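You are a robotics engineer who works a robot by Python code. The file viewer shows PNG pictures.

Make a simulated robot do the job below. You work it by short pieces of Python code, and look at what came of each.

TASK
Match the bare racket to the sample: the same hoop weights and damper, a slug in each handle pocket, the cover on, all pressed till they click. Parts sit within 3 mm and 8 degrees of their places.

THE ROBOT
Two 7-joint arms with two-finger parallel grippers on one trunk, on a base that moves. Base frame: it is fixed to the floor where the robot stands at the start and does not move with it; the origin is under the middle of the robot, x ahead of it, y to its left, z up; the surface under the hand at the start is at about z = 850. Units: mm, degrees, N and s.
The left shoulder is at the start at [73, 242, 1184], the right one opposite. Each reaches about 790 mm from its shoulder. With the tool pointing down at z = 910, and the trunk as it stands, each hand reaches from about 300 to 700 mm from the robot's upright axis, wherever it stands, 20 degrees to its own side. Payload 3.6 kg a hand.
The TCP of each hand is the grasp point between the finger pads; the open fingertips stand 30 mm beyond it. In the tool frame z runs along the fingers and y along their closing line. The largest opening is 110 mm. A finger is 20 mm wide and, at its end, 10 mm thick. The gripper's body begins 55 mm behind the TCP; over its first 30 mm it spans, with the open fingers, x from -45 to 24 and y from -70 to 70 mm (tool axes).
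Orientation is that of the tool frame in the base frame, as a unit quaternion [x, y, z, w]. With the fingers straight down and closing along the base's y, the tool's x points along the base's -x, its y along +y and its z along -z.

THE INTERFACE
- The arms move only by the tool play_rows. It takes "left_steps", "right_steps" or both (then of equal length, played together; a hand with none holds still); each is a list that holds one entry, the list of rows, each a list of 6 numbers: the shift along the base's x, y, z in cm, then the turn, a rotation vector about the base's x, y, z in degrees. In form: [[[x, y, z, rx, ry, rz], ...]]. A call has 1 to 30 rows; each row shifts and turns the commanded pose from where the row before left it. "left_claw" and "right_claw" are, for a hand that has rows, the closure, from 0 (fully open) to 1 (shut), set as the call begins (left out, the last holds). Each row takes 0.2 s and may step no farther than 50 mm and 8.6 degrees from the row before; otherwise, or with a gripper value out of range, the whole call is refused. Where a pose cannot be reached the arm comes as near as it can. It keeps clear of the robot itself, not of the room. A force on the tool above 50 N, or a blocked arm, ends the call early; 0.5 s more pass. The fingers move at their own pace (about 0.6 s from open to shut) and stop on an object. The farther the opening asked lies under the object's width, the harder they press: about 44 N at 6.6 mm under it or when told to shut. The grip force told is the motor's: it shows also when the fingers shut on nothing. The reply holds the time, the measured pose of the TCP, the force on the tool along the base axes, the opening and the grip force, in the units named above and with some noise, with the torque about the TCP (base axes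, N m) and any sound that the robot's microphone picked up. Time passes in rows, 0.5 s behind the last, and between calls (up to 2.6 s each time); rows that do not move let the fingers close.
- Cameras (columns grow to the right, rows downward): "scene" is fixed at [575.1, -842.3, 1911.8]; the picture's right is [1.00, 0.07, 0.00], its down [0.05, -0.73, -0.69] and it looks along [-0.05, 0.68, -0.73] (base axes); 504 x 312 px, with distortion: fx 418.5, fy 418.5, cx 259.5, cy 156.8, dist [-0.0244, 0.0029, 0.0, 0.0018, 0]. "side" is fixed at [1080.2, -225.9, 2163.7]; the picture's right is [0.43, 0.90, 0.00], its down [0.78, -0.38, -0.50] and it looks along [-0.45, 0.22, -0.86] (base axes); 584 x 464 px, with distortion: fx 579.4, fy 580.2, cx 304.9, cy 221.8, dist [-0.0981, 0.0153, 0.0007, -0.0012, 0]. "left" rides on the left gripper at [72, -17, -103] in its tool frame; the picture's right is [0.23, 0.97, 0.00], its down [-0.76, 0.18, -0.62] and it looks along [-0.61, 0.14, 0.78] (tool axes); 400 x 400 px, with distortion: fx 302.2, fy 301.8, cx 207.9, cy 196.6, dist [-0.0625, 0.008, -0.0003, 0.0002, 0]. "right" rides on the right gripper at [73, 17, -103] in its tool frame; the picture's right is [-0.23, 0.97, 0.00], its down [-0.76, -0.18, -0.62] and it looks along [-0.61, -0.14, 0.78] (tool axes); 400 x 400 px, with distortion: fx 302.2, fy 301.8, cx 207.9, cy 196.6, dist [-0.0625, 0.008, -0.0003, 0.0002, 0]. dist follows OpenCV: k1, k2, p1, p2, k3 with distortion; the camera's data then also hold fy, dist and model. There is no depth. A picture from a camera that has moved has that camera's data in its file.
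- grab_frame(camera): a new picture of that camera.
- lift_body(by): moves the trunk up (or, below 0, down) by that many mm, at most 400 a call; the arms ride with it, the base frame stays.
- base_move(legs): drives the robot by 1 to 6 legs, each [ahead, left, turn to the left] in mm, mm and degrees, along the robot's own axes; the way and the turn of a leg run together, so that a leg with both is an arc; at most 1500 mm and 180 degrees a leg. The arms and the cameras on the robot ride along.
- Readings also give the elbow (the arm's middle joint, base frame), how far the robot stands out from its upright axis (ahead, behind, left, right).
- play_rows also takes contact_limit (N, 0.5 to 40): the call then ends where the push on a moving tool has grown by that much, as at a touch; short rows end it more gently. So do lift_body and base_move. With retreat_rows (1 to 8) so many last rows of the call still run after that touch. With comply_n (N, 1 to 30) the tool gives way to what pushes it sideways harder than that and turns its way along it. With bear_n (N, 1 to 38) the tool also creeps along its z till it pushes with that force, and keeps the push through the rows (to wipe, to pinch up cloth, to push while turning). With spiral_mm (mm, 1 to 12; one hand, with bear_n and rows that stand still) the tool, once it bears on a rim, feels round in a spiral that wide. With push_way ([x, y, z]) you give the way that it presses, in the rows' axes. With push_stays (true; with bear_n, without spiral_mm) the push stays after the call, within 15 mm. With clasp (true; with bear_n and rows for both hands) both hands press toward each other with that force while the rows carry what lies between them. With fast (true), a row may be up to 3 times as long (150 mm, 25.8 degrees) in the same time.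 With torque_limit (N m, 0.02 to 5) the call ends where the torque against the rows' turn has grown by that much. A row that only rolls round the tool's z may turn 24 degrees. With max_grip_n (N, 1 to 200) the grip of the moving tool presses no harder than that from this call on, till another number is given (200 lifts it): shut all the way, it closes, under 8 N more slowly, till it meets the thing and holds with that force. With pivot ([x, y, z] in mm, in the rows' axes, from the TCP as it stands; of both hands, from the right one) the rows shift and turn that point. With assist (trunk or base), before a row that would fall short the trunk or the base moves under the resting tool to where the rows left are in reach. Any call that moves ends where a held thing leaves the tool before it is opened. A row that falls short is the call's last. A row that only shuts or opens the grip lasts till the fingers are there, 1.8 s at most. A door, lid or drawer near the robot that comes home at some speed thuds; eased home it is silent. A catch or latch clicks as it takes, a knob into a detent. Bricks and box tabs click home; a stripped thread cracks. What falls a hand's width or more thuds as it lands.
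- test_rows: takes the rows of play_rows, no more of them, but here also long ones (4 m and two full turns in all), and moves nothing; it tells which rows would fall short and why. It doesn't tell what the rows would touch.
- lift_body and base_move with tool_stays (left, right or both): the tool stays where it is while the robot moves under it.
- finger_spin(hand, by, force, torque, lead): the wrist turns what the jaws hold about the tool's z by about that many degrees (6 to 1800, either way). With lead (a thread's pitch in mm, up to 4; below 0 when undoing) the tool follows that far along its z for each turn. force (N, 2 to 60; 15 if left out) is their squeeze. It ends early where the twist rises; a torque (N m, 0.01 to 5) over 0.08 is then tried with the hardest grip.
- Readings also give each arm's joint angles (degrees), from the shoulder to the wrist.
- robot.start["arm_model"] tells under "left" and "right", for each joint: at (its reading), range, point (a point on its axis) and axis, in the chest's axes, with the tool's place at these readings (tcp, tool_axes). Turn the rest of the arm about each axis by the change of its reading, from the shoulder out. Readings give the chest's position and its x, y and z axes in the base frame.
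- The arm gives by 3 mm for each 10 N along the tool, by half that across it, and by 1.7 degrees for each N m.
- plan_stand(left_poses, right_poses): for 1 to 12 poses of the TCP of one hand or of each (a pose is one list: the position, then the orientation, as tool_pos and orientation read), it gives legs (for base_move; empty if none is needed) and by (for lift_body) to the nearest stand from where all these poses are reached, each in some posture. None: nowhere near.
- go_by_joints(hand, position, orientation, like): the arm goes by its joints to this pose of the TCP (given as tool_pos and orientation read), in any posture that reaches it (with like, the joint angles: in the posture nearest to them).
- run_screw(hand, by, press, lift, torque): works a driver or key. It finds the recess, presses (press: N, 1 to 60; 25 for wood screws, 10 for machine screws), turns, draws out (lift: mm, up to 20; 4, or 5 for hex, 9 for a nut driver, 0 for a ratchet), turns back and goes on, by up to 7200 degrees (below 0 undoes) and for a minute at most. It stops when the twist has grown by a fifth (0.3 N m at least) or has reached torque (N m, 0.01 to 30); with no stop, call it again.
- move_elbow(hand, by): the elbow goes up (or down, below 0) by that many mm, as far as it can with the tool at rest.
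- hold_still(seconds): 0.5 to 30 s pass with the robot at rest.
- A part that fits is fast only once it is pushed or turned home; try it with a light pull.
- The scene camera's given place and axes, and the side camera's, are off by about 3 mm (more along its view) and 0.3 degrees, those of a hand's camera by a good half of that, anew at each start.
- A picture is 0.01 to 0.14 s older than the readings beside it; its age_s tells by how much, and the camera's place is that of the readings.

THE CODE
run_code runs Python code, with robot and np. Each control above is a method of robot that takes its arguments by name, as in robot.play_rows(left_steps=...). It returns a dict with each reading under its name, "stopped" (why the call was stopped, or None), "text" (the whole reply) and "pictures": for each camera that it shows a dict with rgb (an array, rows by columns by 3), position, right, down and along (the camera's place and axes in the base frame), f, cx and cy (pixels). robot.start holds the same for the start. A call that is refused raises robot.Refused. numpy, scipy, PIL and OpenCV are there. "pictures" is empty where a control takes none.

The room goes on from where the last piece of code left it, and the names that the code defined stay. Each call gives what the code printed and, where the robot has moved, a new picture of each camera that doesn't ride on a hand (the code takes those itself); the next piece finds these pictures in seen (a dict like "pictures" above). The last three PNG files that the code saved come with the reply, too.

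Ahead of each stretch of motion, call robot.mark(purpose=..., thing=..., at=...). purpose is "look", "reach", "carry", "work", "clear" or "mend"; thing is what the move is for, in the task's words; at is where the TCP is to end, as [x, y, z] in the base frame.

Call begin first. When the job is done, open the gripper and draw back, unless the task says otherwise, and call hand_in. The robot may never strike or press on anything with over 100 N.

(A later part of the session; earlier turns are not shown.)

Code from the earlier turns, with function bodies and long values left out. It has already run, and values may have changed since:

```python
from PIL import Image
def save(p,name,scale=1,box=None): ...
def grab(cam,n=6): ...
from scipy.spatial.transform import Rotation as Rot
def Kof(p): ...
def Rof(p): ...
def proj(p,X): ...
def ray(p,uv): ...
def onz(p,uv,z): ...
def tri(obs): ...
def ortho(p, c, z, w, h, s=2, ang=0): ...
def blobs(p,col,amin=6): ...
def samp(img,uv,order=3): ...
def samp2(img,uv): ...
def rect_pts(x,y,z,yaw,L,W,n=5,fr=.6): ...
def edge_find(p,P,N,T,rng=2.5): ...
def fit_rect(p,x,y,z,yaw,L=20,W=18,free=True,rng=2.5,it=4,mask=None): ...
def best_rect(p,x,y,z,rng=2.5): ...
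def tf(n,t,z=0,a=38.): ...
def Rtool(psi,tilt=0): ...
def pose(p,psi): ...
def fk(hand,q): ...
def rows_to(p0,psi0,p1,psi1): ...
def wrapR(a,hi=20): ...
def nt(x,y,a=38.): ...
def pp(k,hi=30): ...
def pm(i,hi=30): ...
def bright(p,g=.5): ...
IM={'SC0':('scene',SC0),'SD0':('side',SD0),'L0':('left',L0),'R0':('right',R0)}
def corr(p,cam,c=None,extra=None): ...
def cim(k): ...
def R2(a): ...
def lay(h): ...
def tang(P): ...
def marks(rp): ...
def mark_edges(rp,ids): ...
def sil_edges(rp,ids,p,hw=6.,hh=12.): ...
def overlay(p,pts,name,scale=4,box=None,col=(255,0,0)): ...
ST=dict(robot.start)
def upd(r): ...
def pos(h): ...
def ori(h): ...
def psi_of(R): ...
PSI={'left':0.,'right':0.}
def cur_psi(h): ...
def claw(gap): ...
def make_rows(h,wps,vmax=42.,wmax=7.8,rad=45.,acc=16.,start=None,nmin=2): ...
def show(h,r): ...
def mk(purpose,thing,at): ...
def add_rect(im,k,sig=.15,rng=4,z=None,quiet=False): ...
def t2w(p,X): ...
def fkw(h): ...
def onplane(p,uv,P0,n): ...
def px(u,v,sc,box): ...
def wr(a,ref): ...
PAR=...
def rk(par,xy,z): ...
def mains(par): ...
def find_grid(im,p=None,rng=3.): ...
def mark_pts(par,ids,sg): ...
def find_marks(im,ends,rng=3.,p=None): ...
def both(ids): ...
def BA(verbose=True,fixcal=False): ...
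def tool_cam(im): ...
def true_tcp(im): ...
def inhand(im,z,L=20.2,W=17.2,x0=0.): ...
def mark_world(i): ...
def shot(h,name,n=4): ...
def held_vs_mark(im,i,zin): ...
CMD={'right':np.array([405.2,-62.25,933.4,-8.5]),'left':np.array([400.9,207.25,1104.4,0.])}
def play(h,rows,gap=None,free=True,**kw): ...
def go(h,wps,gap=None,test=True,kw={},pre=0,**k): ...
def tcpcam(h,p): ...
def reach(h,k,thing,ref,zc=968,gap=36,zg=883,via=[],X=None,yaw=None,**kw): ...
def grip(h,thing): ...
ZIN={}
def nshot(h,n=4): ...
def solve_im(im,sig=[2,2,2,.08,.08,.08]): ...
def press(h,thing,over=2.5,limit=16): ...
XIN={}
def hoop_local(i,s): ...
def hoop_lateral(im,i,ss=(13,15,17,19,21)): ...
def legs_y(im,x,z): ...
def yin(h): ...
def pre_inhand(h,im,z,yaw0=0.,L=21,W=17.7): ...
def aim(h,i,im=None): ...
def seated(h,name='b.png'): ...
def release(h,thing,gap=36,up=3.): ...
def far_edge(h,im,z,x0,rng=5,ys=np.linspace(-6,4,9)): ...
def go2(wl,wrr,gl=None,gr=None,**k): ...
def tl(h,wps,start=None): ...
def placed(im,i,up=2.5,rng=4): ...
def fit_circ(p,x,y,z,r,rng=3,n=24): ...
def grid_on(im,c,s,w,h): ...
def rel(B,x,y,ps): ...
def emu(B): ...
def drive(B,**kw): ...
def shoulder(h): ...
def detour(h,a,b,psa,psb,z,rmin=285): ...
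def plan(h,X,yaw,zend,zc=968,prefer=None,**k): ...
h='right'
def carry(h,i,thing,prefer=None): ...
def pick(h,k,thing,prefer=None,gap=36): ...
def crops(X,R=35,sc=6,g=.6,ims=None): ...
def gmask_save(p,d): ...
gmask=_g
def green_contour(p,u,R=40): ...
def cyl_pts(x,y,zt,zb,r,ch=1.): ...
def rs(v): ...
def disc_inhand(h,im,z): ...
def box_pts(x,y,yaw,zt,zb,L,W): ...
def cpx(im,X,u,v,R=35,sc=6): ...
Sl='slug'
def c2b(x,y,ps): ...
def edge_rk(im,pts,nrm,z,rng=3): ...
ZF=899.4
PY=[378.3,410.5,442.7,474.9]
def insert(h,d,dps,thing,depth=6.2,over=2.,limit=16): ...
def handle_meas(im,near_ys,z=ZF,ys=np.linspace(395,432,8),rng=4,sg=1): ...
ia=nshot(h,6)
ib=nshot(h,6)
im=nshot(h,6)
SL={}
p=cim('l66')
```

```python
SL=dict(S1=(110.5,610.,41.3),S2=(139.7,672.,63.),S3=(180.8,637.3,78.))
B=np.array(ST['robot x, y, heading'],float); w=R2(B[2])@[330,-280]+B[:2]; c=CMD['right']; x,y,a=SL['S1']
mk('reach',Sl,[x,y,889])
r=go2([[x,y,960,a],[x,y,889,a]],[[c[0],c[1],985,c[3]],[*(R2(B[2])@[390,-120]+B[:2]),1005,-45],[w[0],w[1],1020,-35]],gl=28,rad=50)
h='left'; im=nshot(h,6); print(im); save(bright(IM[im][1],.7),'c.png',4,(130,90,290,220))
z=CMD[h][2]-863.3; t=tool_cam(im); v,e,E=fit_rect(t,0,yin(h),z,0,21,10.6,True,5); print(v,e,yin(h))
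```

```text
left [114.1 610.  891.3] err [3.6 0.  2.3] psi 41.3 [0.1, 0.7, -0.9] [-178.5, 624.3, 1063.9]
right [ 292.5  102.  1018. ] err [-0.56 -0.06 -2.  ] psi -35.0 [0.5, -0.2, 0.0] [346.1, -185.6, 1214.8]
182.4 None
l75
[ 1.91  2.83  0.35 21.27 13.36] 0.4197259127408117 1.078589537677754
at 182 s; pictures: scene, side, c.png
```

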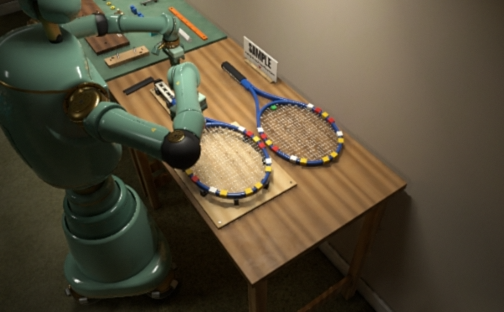

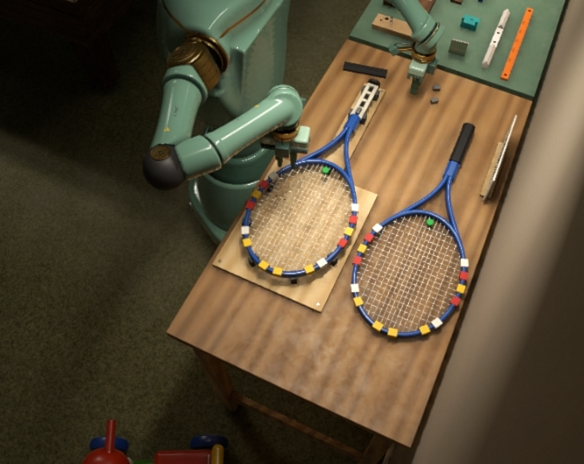

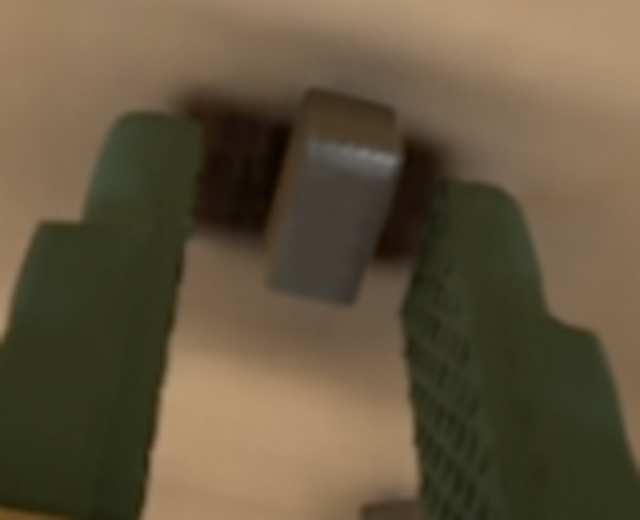

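```python
print(IM['l75'][1]['tcp'],IM['l75'][1]['tcp_read'],CMD[h],fkw('left'))
t=tool_cam('l75')
for z in(24,26,28):
    Q=onz(t,np.array([px(u,v,4,(130,90)) for u,v in[(307,140),(402,158),(268,290),(352,305)]]),z); print(z,Q[:,:2].ravel(), Q[:2,0].mean()-Q[2:,0].mean())
for k,(x,y,a) in SL.items():
    p=cim('l75'); u=proj(p,np.array([x,y,863.3])); print(k,u)
save(bright(IM['l75'][1],.7),'a.png',2)
```

```text
[113.95 609.18 889.93] [114.1 610.  891.3] [111.22 610.   889.46  41.3 ] [113.51 608.93 888.48]
24 [13.17 -2.06 13.53  9.   -7.34 -2.16 -7.06  8.44] 20.555668904549865
26 [12.26 -1.85 12.63  9.37 -8.58 -1.96 -8.29  8.81] 20.87990064649773
28 [11.35 -1.65 11.72  9.75 -9.82 -1.76 -9.53  9.18] 21.20413238844561
S1 [211.25 145.16]
S2 [230.  241.4]
S3 [143.06 236.07]
at 182 s; pictures: a.png
```

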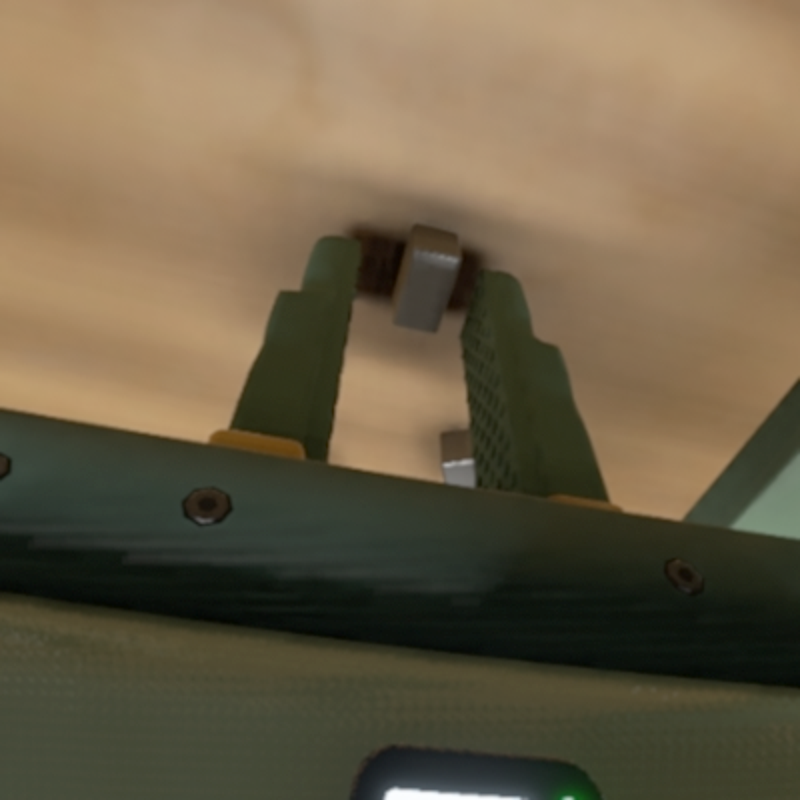

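```python
CMD[h][:2]+=[2.2,-.7]
def slug_inhand(h,im,z):
    t=tool_cam(im); y=yin(h); x=far_edge(h,im,z,XIN[h],4,np.linspace(-2,3,5))
    P=np.c_[np.full(5,x+10.6),y+np.linspace(-3,3,5),np.full(5,z+14)]; E,n,st=edge_find(t,P,np.tile([1.,0,0],(5,1)),np.tile([0,1.,0],(5,1)),3); nb=np.median(onz(t,E,z+14)[:,0])
    print('near bottom gives',nb-10.7); return x,nb-10.7
def grip_slug(h,x0):
    r=play(h,[[0.]*6],gap=0); assert 9<r[h+'_finger_gap']<12
    im=nshot(h,6); ZIN[h]=(CMD[h][2]+IM[im][1]['tcp'][2])/2-863.3; XIN[h]=x0; a,b=slug_inhand(h,im,ZIN[h]); XIN[h]=(a+b)/2; print(im,XIN[h],ZIN[h]); save(bright(IM[im][1],.7),'c.png',4,(150,100,270,200))
def carry_slug(h,j):
    ps=PAR['RP'][2]+90.2; X=rk(PAR,[.4,PY[j]],ZF)[0]-Rtool(ps).apply([XIN[h],yin(h),0]); zs=ZF+ZIN[h]+14
    rows=plan(h,X,ps,zs+7,prefer=ps,zc=972,rad=35); mk('carry',Sl,[X[0],X[1],zs-7]); play(h,rows+[[0.]*6])
    im=nshot(h,8); print(im); save(bright(IM[im][1],.7),'a.png',4,(110,0,300,220)); return im
grip_slug(h,1.8); im=carry_slug(h,1)
c=rk(PAR,[0,400],0)[0]; Image.fromarray(ortho(dict(cim(im),rgb=bright(IM[im][1],.6)),c,ZF,50,100,10,PAR['RP'][2])).save('b.png')
```

```text
t183.0 left [113.6 610.3 890.8] err [0.2 1.  1.3] psi 41.3 lean [-0.1 -0. ] F [-0.1 -0.5  0.8] gap 10.7 | None []
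far edge x 1.3411807132864908 [1.29 1.32 1.34 1.44 1.53]
near bottom gives 1.7606952188569416
l76 1.5509379660717162 26.159063360548316
t186.6 left [127.9 415.3 945.7] err [-0.7 -1.3 -0.9] psi 129.2 lean [ 0.3 -0.1] F [ 0.8 -0.3 -0.7] gap 10.7 | None []
l77
at 187 s; pictures: scene, side, c.png, a.png, b.png
```

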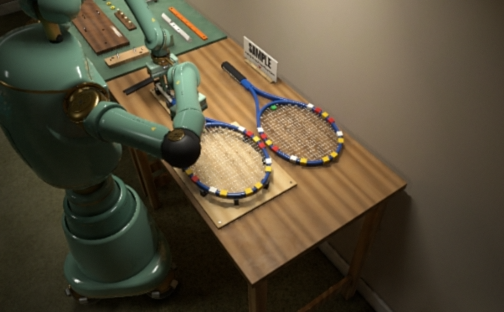

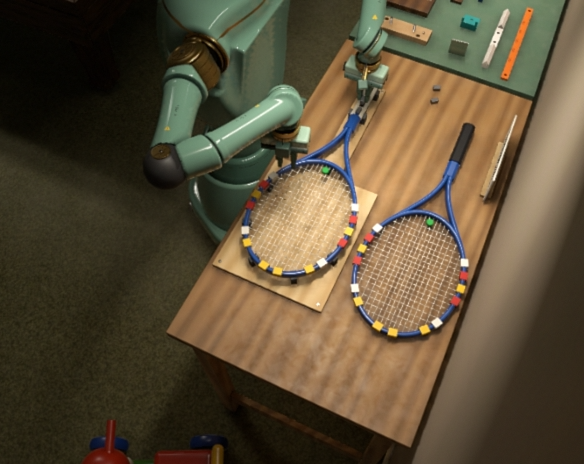

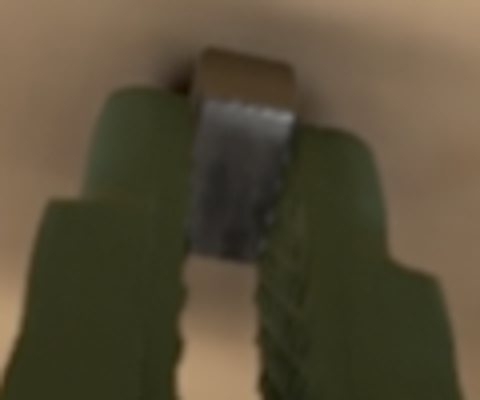

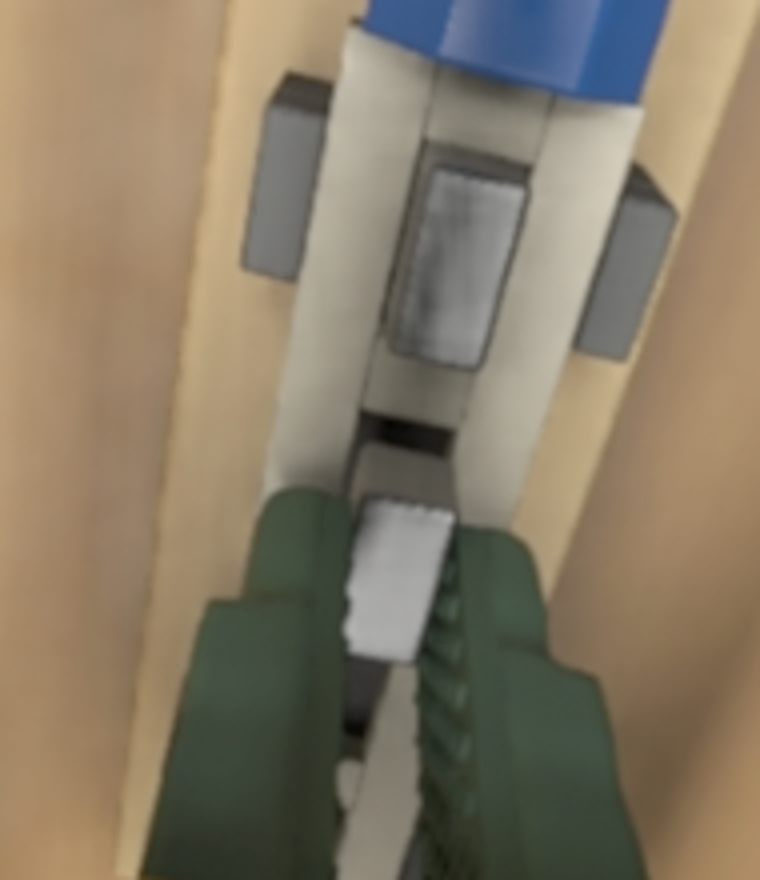

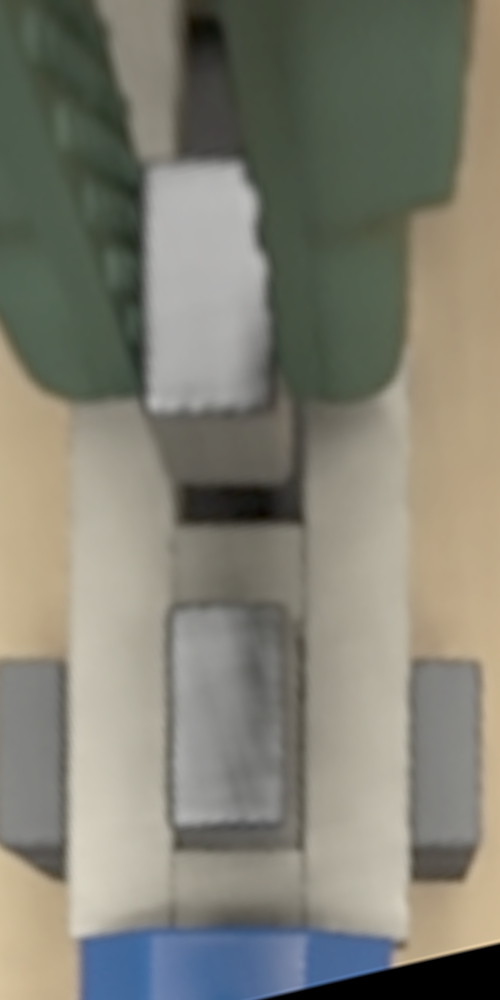

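```python
def aim_slug(h,im,j):
    ys=PY[j]-np.linspace(10,30,8); ax,_=handle_meas(im,[],ys=ys); x0=np.polyval(ax,ys.mean())
    w=np.median(edge_rk(im,[[x0+16.75,y] for y in ys],[1.,0],ZF,2)[:,0]-edge_rk(im,[[x0-16.75,y] for y in ys],[1.,0],ZF,2)[:,0])
    cz=cim(im)['position'][2]; zf=(cz-(cz-ZF)*33.6/w+ZF)/2
    ax,_=handle_meas(im,[],z=zf,ys=ys); x0=np.polyval(ax,ys.mean())+np.clip(ax[0],-.008,.008)*20
    ye=PY[j]-11.4-.7
    for rg in(4,2): ye=np.median(edge_rk(im,[[x0+x,ye] for x in(-3,-1,1,3)],[0,1.],zf,rg)[:,1])
    T,R=true_tcp(im); Wc=T+R@[XIN[h],yin(h),ZIN[h]+14]; tg=rk(PAR,[x0,ye+11.4],zf)[0]; d=tg-Wc; dps=wr(PAR['RP'][2]+.2+90-psi_of(Rot.from_matrix(R)),0)
    print('face',zf,'pocket',x0,ye+11.4,'move',d,'in racket frame',d[:2]@R2(PAR['RP'][2]),dps); return d,dps
def insert(h,d,dps,thing,depth=7.,over=2.,limit=12):
    mk('work',thing,CMD[h][:3]+d-[0,0,depth]); a=(d[2]+2.5)/2; n=4; b=-(2.5+depth+over)/n
    rows=[[d[0]/10,d[1]/10,a/10,0,0,dps],[0,0,a/10,0,0,0]]+[[0,0,b/10,0,0,0]]*n
    z0=IM[[k for k in IM if k[0]==h[0]][-1]][1]['tcp'][2]; r=play(h,rows,contact_limit=limit,free=False); im=nshot(h,6); dz=z0+d[2]-IM[im][1]['tcp'][2]; print(im,'went in by %.1f'%dz)
    save(bright(IM[im][1],.7),'b.png',4,(130,40,290,200)); return dz
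d,dps=aim_slug(h,'l77',1); assert np.hypot(*d[:2])<3
dz=insert(h,d,dps,Sl)
```

```text
axis x -1.05 slope 0.59 width 33.63 edges []
axis x -1.05 slope 0.59 width 33.62 edges []
face 899.4240626564319 pocket -0.8577990295396046 408.87784515492746 move [ 1.38 -0.43 -7.09] in racket frame [ 0.8 -1.2] 0.3213305664531845
t188.4 left [128.5 415.9 938.2] err [-1.3  0.   7.9] psi 129.6 lean [ 0.2 -0.5] F [ 0.8 -0.8  2.2] gap 10.7 | stopped in row 6 (left hand): the force on the tool changed by as much as was asked; the commanded pose now lies on the row's line, as far along as the tool got ["stopped in row 6 (left hand): the force on the tool changed by as much as was asked; the commanded pose now lies on the row's line, as far along as the tool got"]
l78 went in by 1.6
at 188 s; pictures: scene, side, b.png
```

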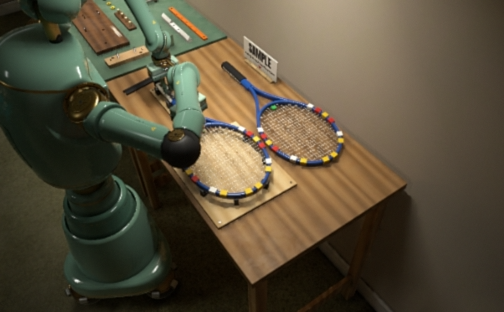

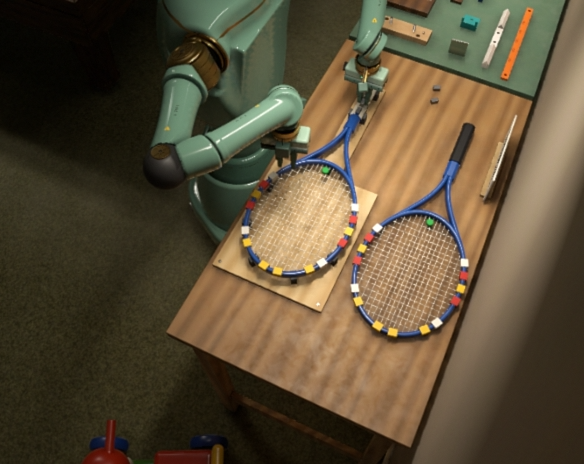

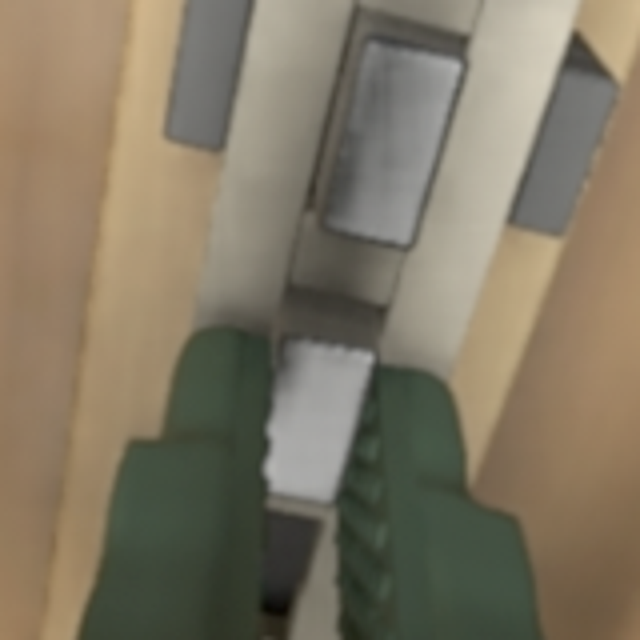

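```python
print(ST['left_torque'])
d,dps=aim_slug(h,'l78',1)
c=rk(PAR,[0,395],0)[0]
Image.fromarray(np.concatenate([ortho(dict(cim(k),rgb=bright(IM[k][1],.6)),c,z,44,70,14,PAR['RP'][2]) for k,z in(('l77',ZF),('l78',ZF-.5))],1)).save('a.png')
```

```text
[-0.01, 0.01, -0.03]
axis x -0.21 slope 0.76 width 33.57 edges []
axis x -0.21 slope 0.73 width 33.61 edges []
face 899.3535594691191 pocket 0.0020820079045032747 409.2353659036478 move [ 0.01 -0.66  1.49] in racket frame [-0.41 -0.51] -0.094277346674005
at 188 s; pictures: a.png
```

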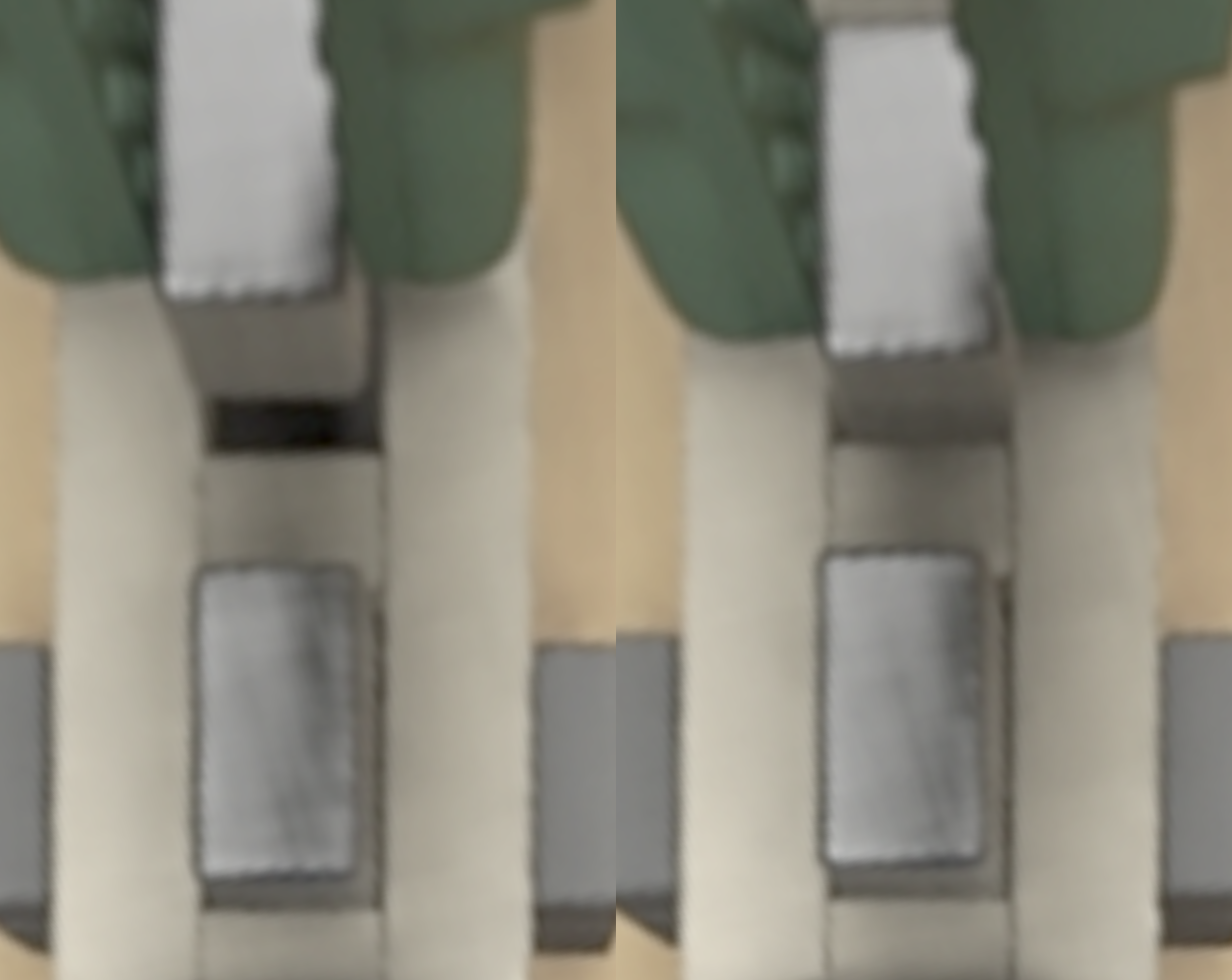

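```python
mk('work',Sl,CMD[h][:3]-[0,0,7]); z0=pos(h)[2]
r=upd(robot.play_rows(left_steps=[[[0.]*6]],bear_n=10,spiral_mm=2)); print([l for l in r['text'].split('\n') if not l.startswith(('right','trunk','robot x','stands','chest'))])
im=nshot(h,6); print(im,IM[im][1]['tcp'],IM['l78'][1]['tcp']); save(bright(IM[im][1],.7),'b.png',4,(130,40,290,200))
```

```text
['time: 192.3', 'left_tool_pos: [127.0, 416.0, 931.9]', 'left_orientation: [0.905, -0.425, 0.002, -0.002]', 'left_contact_force: [-0.6, 0.4, 2.3]', 'left_mean force: [-0.08, 0.08, 6.67]', 'left_torque: [0.0, 0.08, 0.01]', 'left_finger_gap: 10.7', 'left_grasp_force: 43.5', 'left_joint angles: [137.6, -0.4, -146.2, 114.3, 134.2, -36.7, 173.4]', 'left_elbow: [-23.4, 487.0, 1360.9]', "left joints allow a turn about the tool's z of: [360.0, 0.0]", 'the left tool went since the first touch: [-1.2, 1.2, -6.9]', 'stopped in row 1 (left hand): it sank and bears again, or is held from two sides; the commanded pose is now the measured one']
l79 [126.79 416.04 931.13] [128.73 415.85 938.03]
at 192 s; pictures: scene, side, b.png
```

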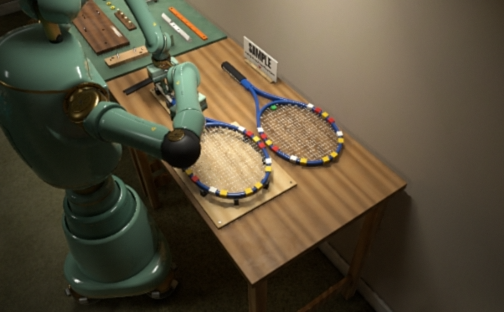

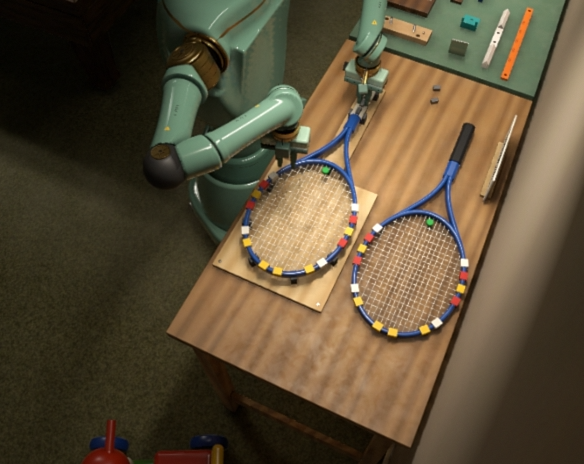

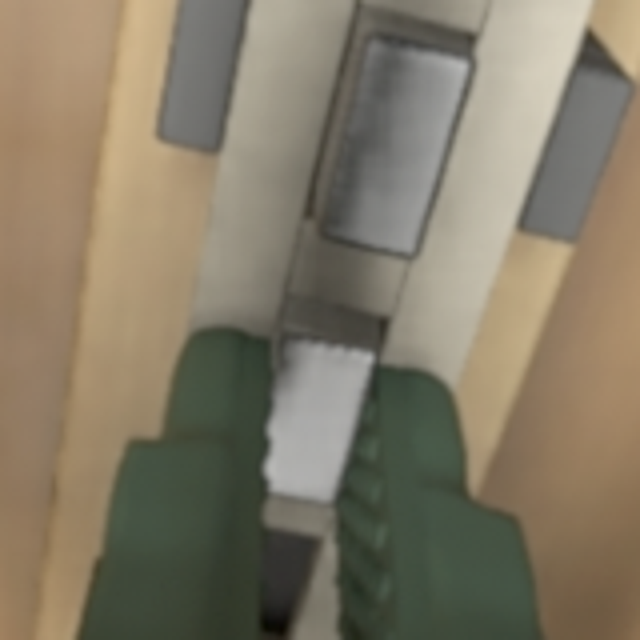

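```python
d79,_=aim_slug(h,'l79',1); BIAS=-Rtool(129.5).inv().apply(np.r_[d79[:2],0]); print('bias in tool',BIAS)
CMD[h]=np.r_[IM['l79'][1]['tcp']*.5+pos(h)*.5-[0,0,.6],cur_psi(h)]
mk('clear',Sl,CMD[h][:3]); play(h,[[0,0,.1,0,0,0]],gap=28,free=False)
def pick_slug(h,k):
    x,y,a=SL[k]; rows=plan(h,(x,y),a,888.7,prefer=a,zc=972); mk('reach',Sl,[x,y,889]); play(h,rows,28)
    im=nshot(h,6); z=CMD[h][2]-863.3; t=tool_cam(im); v,e,E=fit_rect(t,0,yin(h),z,0,21,11,True,5); print(im,v,e); save(bright(IM[im][1],.7),'b.png',3,(130,90,290,220))
    assert abs(v[0])<4 and abs(v[1]-1)<5 and abs(v[2])<8
    grip_slug(h,v[0])
pick_slug(h,'S3'); print(ST['left_joint angles'],ST['left_elbow'])
X=rk(PAR,[0,PY[2]],0)[0]
for a in(129.3,-50.7): print(a,tl(h,[[*CMD[h][:2],972,CMD[h][3]],[X[0],X[1],972,a],[X[0],X[1],930,a]]))
```

```text
axis x -1.19 slope -0.11 width 33.64 edges []
axis x -1.20 slope -0.01 width 33.70 edges []
face 899.4861626459478 pocket -1.1521598555781856 409.1535151777656 move [ 1.29 -1.66  8.52] in racket frame [-0.04 -2.1 ] -0.365175708866758
bias in tool [-2.1  -0.05 -0.  ]
t192.9 left [128.3 416.9 930.7] err [ 1.4  0.9 -1.2] psi 129.7 lean [ 0.1 -0.3] F [ 1.1  0.3 -0.3] gap 27.9 | None []
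t195.6 left [179.8 638.2 888.7] err [-1.   0.9  0. ] psi 78.0 lean [-0.1 -0.2] F [ 0.8  0.1 -0.4] gap 27.9 | None []
l80 [ 0.63  0.74 -2.34 21.03 10.34] 0.16038009423687472
t196.1 left [180.2 638.5 889.1] err [-0.4  1.   0.4] psi 78.0 lean [-0.2 -0.1] F [ 0.  -0.1  0.2] gap 10.5 | None []
far edge x 0.7799965500960582 [0.78 0.77 0.85 0.93 0.11]
near bottom gives 0.7686409212818823
l81 0.7743187356889702 25.742652121025912
[102.3, 26.9, -117.8, 70.8, 124.8, -78.5, 101.1] [-88.3, 617.5, 1185.3]
129.3 left hand would fall short: row 3 (row 3: joint 3, 7 at its end (1 is at the shoulder); short by 12.0 mm and 0.0 degrees; another posture of the arm reaches the last pose; with assist the robot looks for a place from which the row
-50.7 every row is in reach
at 196 s; pictures: scene, side, b.png, c.png
```

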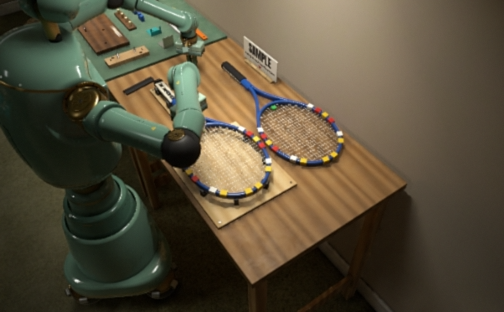

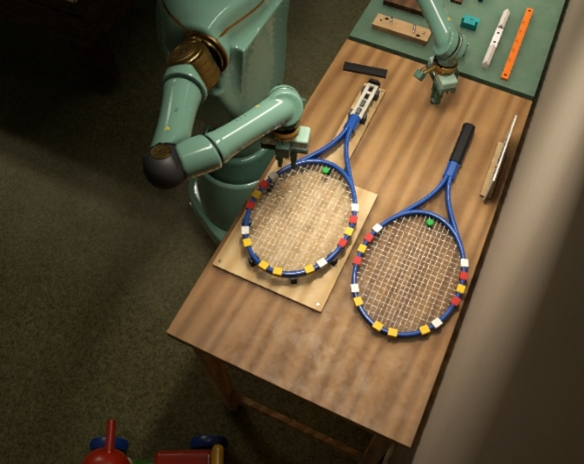

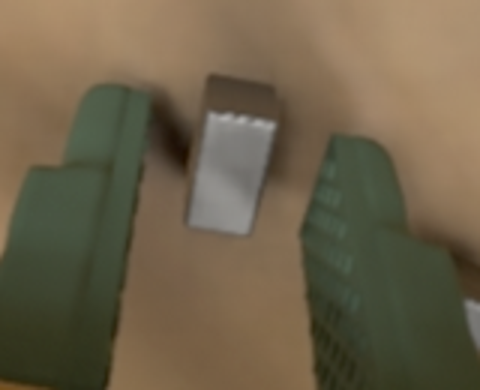

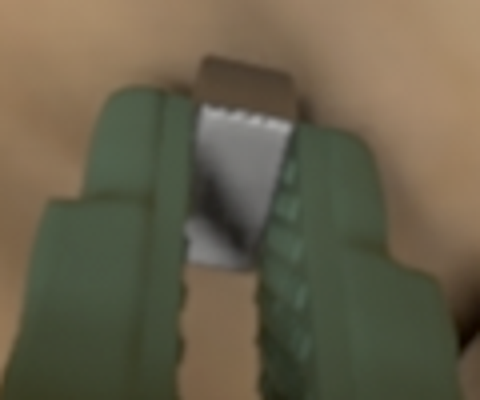

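```python
BX=1.6
def carry_slug(h,j):
    ps=PAR['RP'][2]+.1-90; X=rk(PAR,[0,PY[j]-.5],ZF)[0]-Rtool(ps).apply([XIN[h]+BX*.6,yin(h),0]); zs=ZF+ZIN[h]+12.7
    rows=plan(h,X,ps,zs+6.5,prefer=ps,zc=972,rad=35); mk('carry',Sl,[X[0],X[1],zs-7]); play(h,rows+[[0.]*6])
    im=nshot(h,8); print(im); save(bright(IM[im][1],.7),'a.png',3,(110,0,300,220))
    c=rk(PAR,[0,PY[j]+15],0)[0]; Image.fromarray(ortho(dict(cim(im),rgb=bright(IM[im][1],.6)),c,ZF,44,70,14,PAR['RP'][2])).save('b.png'); return im
def aim_slug(h,im,j,ys=None):
    ys=PY[j]+np.linspace(11,28,8) if ys is None else ys; ax,_=handle_meas(im,[],ys=ys); x0=np.polyval(ax,ys.mean())
    w=np.median(edge_rk(im,[[x0+16.75,y] for y in ys],[1.,0],ZF,2)[:,0]-edge_rk(im,[[x0-16.75,y] for y in ys],[1.,0],ZF,2)[:,0])
    cz=cim(im)['position'][2]; zf=(cz-(cz-ZF)*33.62/w+ZF)/2; zf=np.clip(zf,ZF-.8,ZF+.8)
    ye=PY[j]+11.4
    for rg in(4,2): ye=np.median(edge_rk(im,[[x0+x,ye] for x in(-3,-1,1,3)],[0,1.],zf,rg)[:,1])
    T,R=true_tcp(im); Wc=T+R@[XIN[h]+BX,yin(h),ZIN[h]+12.7]; tg=rk(PAR,[x0,ye-11.4],zf)[0]; d=tg-Wc; dps=wr(PAR['RP'][2]+.1+90-psi_of(Rot.from_matrix(R)),0)
    print('face',zf,'pocket',x0,ye-11.4,'move',d,'in racket frame',d[:2]@R2(PAR['RP'][2]),dps); return d,dps
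im=carry_slug(h,2); d,dps=aim_slug(h,im,2)
```

```text
t200.8 left [108.7 438.2 943.8] err [ 0.   1.2 -0.5] psi -50.6 lean [-0.4  0.3] F [-0.2  0.  -0.3] gap 10.5 | None []
l82
axis x 0.20 slope 2.77 width 33.94 edges []
face 899.8730763560635 pocket 0.05155362642334538 443.98052234352065 move [-0.27  0.11 -5.28] in racket frame [-0.14  0.25] -0.2403448701373918
at 201 s; pictures: scene, side, a.png, b.png
```

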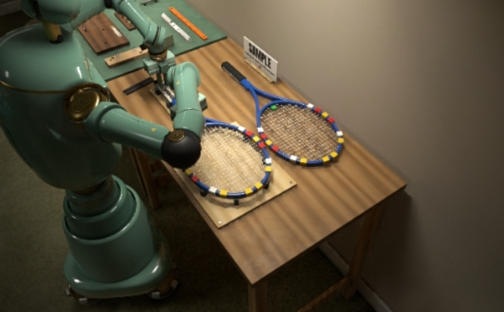

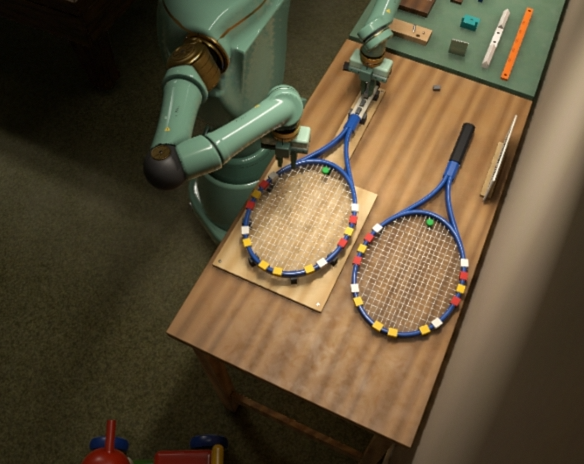

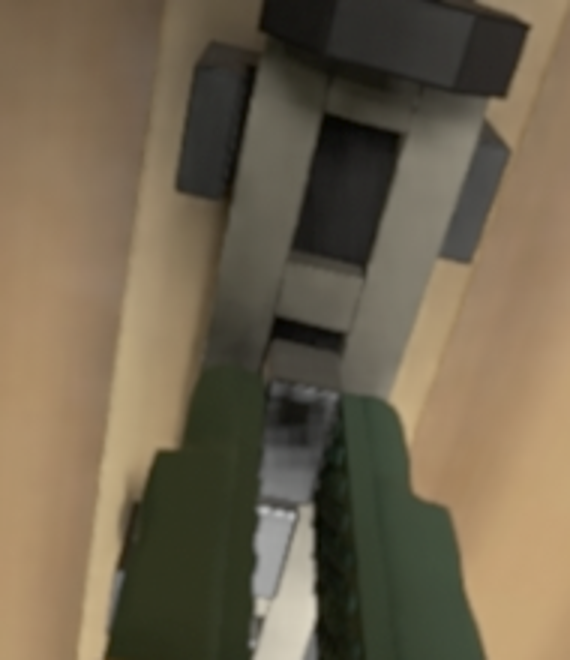

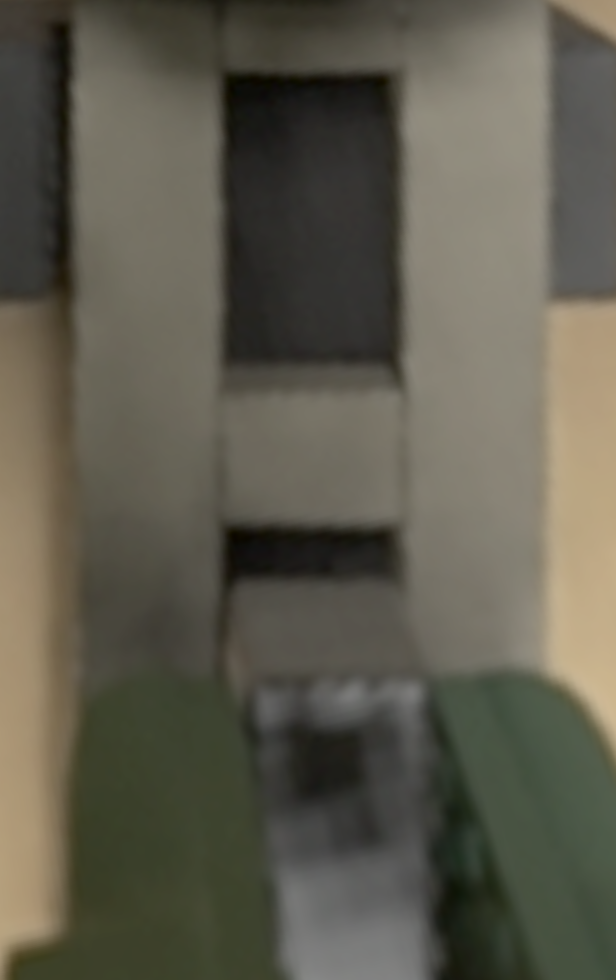

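```python
d[:2]+=R2(PAR['RP'][2])@[.3,.1]
dz=insert(h,d,0.,Sl,over=2.2)
```

```text
t202.7 left [110.6 439.7 939.1] err [2.  2.1 9.3] psi -50.4 lean [-0.1 -0.2] F [-0.2  0.6  2. ] gap 10.5 | stopped in row 6 (left hand): the force on the tool changed by as much as was asked; the commanded pose now lies on the row's line, as far along as the tool got ["stopped in row 6 (left hand): the force on the tool changed by as much as was asked; the commanded pose now lies on the row's line, as far along as the tool got"]
l83 went in by 0.5
at 203 s; pictures: scene, side, b.png
```

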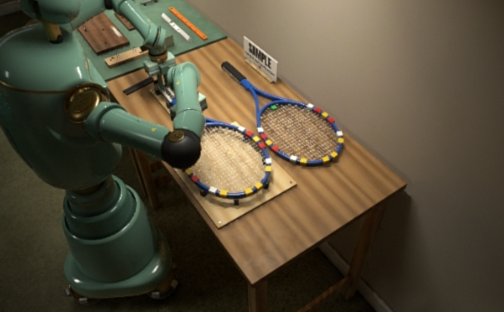

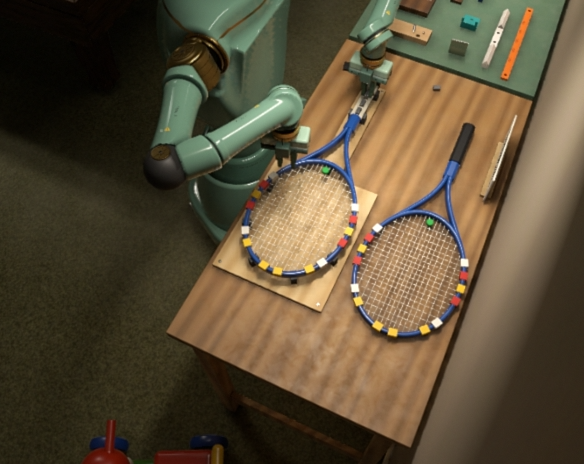

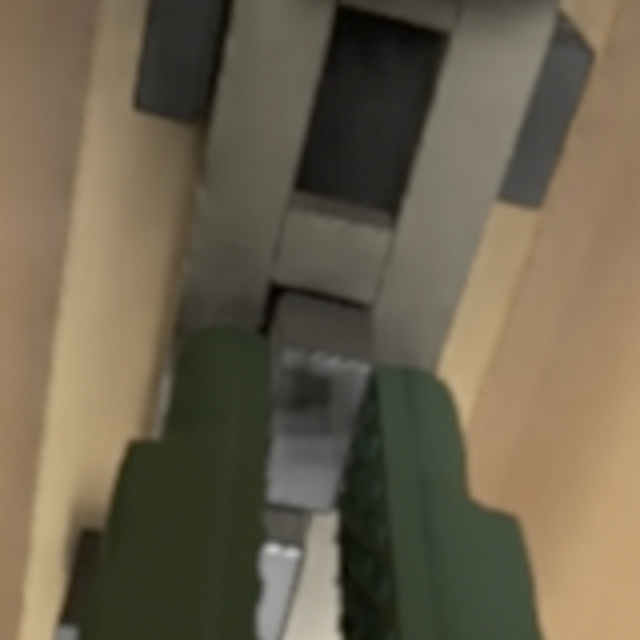

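```python
def feel(h,n=10,mm=2):
    r=upd(robot.play_rows(**{h+'_steps':[[[0.]*6]]},bear_n=n,spiral_mm=mm)); print(r['time'],pos(h),r[h+'_contact_force'],[l for l in r['text'].split('\n') if l.startswith(('the','stopped','heard'))])
    im=nshot(h,6); CMD[h]=np.r_[IM[im][1]['tcp']*.5+pos(h)*.5-[0,0,.3*r[h+'_contact_force'][2]],cur_psi(h)]; PSI[h]=CMD[h][3]
    print(im,IM[im][1]['tcp']); save(bright(IM[im][1],.7),'b.png',4,(130,40,290,200)); return r
mk('work',Sl,CMD[h][:3]-[0,0,7]); r=feel(h)
```

```text
205.9 [110.7 438.8 930.9] [-0.5, 0.7, 1.9] ['the left tool went since the first touch: [-0.1, -0.7, -6.9]', 'stopped in row 1 (left hand): it sank and bears again, or is held from two sides; the commanded pose is now the measured one']
l84 [110.03 438.19 930.72]
at 206 s; pictures: scene, side, b.png
```

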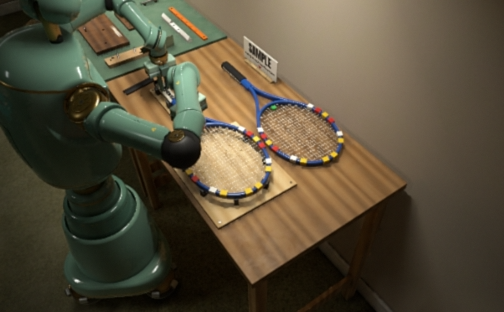

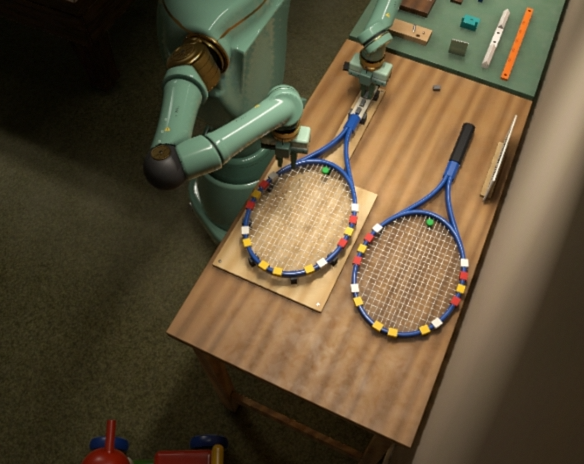

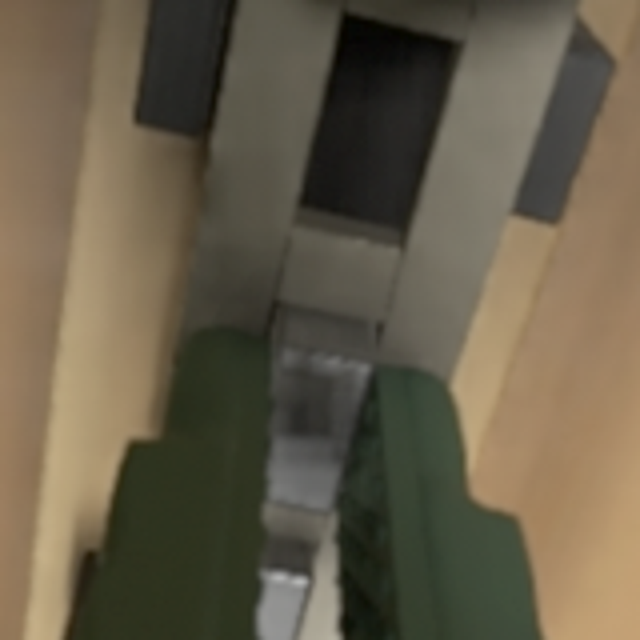

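```python
d84,_=aim_slug(h,'l84',2)
mk('clear',Sl,CMD[h][:3]); play(h,[[0,0,.1,0,0,0]],gap=28,free=False)
def pick_slug(h,k,prefer):
    x,y,a=SL[k]; rows=plan(h,(x,y),a,888.7,prefer=prefer,zc=972); mk('reach',Sl,[x,y,889]); play(h,rows,28)
    im=nshot(h,6); z=CMD[h][2]-863.3; t=tool_cam(im); v,e,E=fit_rect(t,0,yin(h),z,0,21,11,True,5); print(im,v,e); save(bright(IM[im][1],.7),'b.png',3,(130,90,290,220))
    assert abs(v[0])<4 and abs(v[1]-1)<5 and abs(v[2])<8
    grip_slug(h,v[0])
pick_slug(h,'S2',-100); print(ST['left_joint angles'],ST['left_elbow'])
im=carry_slug(h,3); d,dps=aim_slug(h,im,3,ys=PY[3]+np.linspace(8,15,6))
```

```text
axis x 0.13 slope 2.31 width 34.90 edges []
face 900.1999999999999 pocket 0.2870257248246979 443.5069443761978 move [-1.44 -0.33  7.93] in racket frame [-1.32  0.66] 0.08637436083915873
t206.4 left [110.3 439.6 931.7] err [-0.1  1.1  0.5] psi -50.8 lean [-0.2  0.4] F [ 0.4  0.8 -1.4] gap 28.0 | None []
t209.6 left [140.1 671.5 889.6] err [ 0.4 -0.5  0.9] psi -117.1 lean [0.2 0.3] F [-0.3  0.2 -0.3] gap 28.0 | None []
l85 [-0.17  0.47 -3.34 20.31 11.02] 0.7669282037078697
t210.2 left [140.6 671.9 889.1] err [0.8 0.  0.2] psi -117.1 lean [0.1 0.2] F [-0.9  0.1  0.1] gap 10.6 | None []
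far edge x -1.167538123235886 [-1.11 -1.31 -1.11 -1.32 -1.17]
near bottom gives -1.2504508200441968
l86 -1.2089944716400414 26.02643259777176
[82.4, 37.6, -81.2, 75.2, 110.0, -103.4, -87.0] [-146.5, 627.6, 1110.0]
t213.2 left [ 86.9 465.3 943.3] err [-0.2  1.8 -1.3] psi -50.7 lean [-0.1  0.2] F [-0.1  0.3 -0.2] gap 10.6 | None []
l87
axis x 0.26 slope -0.45 width 33.86 edges []
face 899.8556429931994 pocket 0.26891567673650485 476.31496878319757 move [ 0.51  0.24 -4.9 ] in racket frame [ 0.55 -0.14] 0.02805064026671289
at 213 s; pictures: scene, side, c.png, a.png, b.png
```

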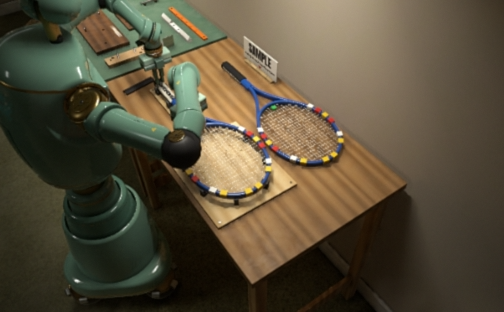

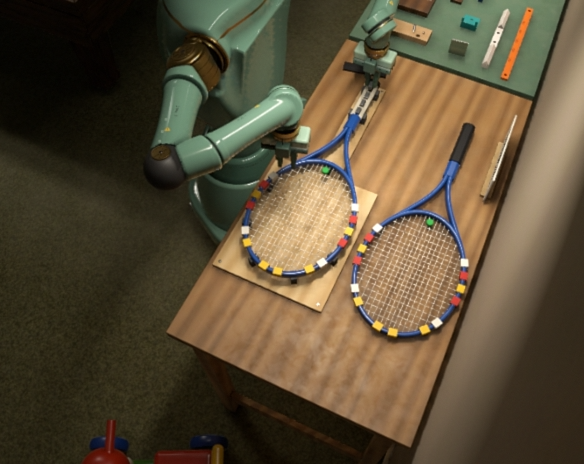

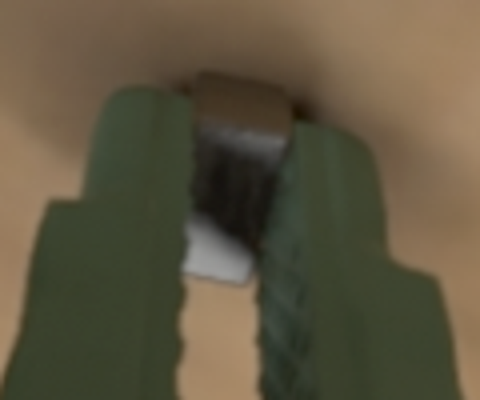

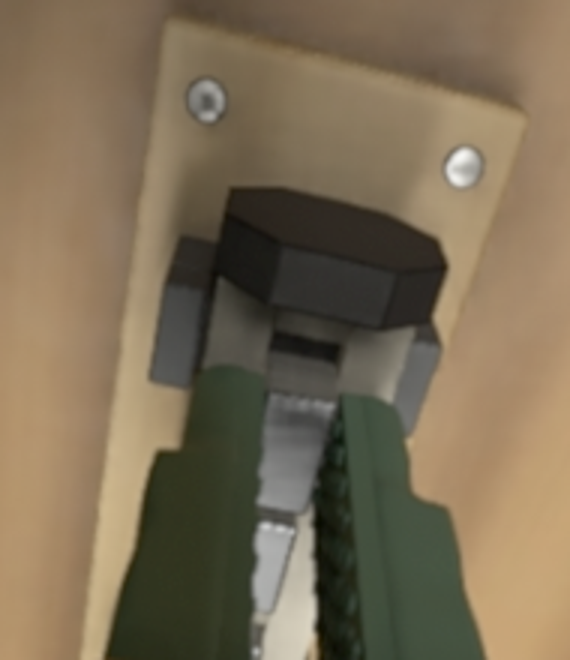

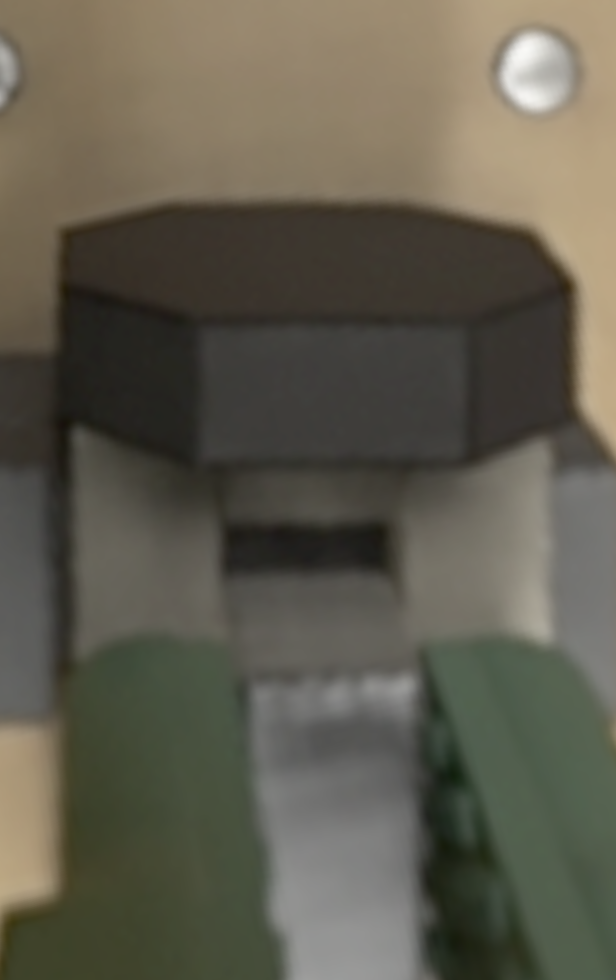

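```python
mk('work',Sl,CMD[h][:3]-[0,0,12]); r=feel(h)
```

```text
218.1 [ 87.5 466.8 931.2] [-1.7, -0.3, 1.2] ['the left tool went since the first touch: [1.2, 1.9, -6.9]', 'stopped in row 1 (left hand): it sank and bears again, or is held from two sides; the commanded pose is now the measured one']
l88 [ 87.63 466.43 930.36]
at 218 s; pictures: scene, side, b.png
```

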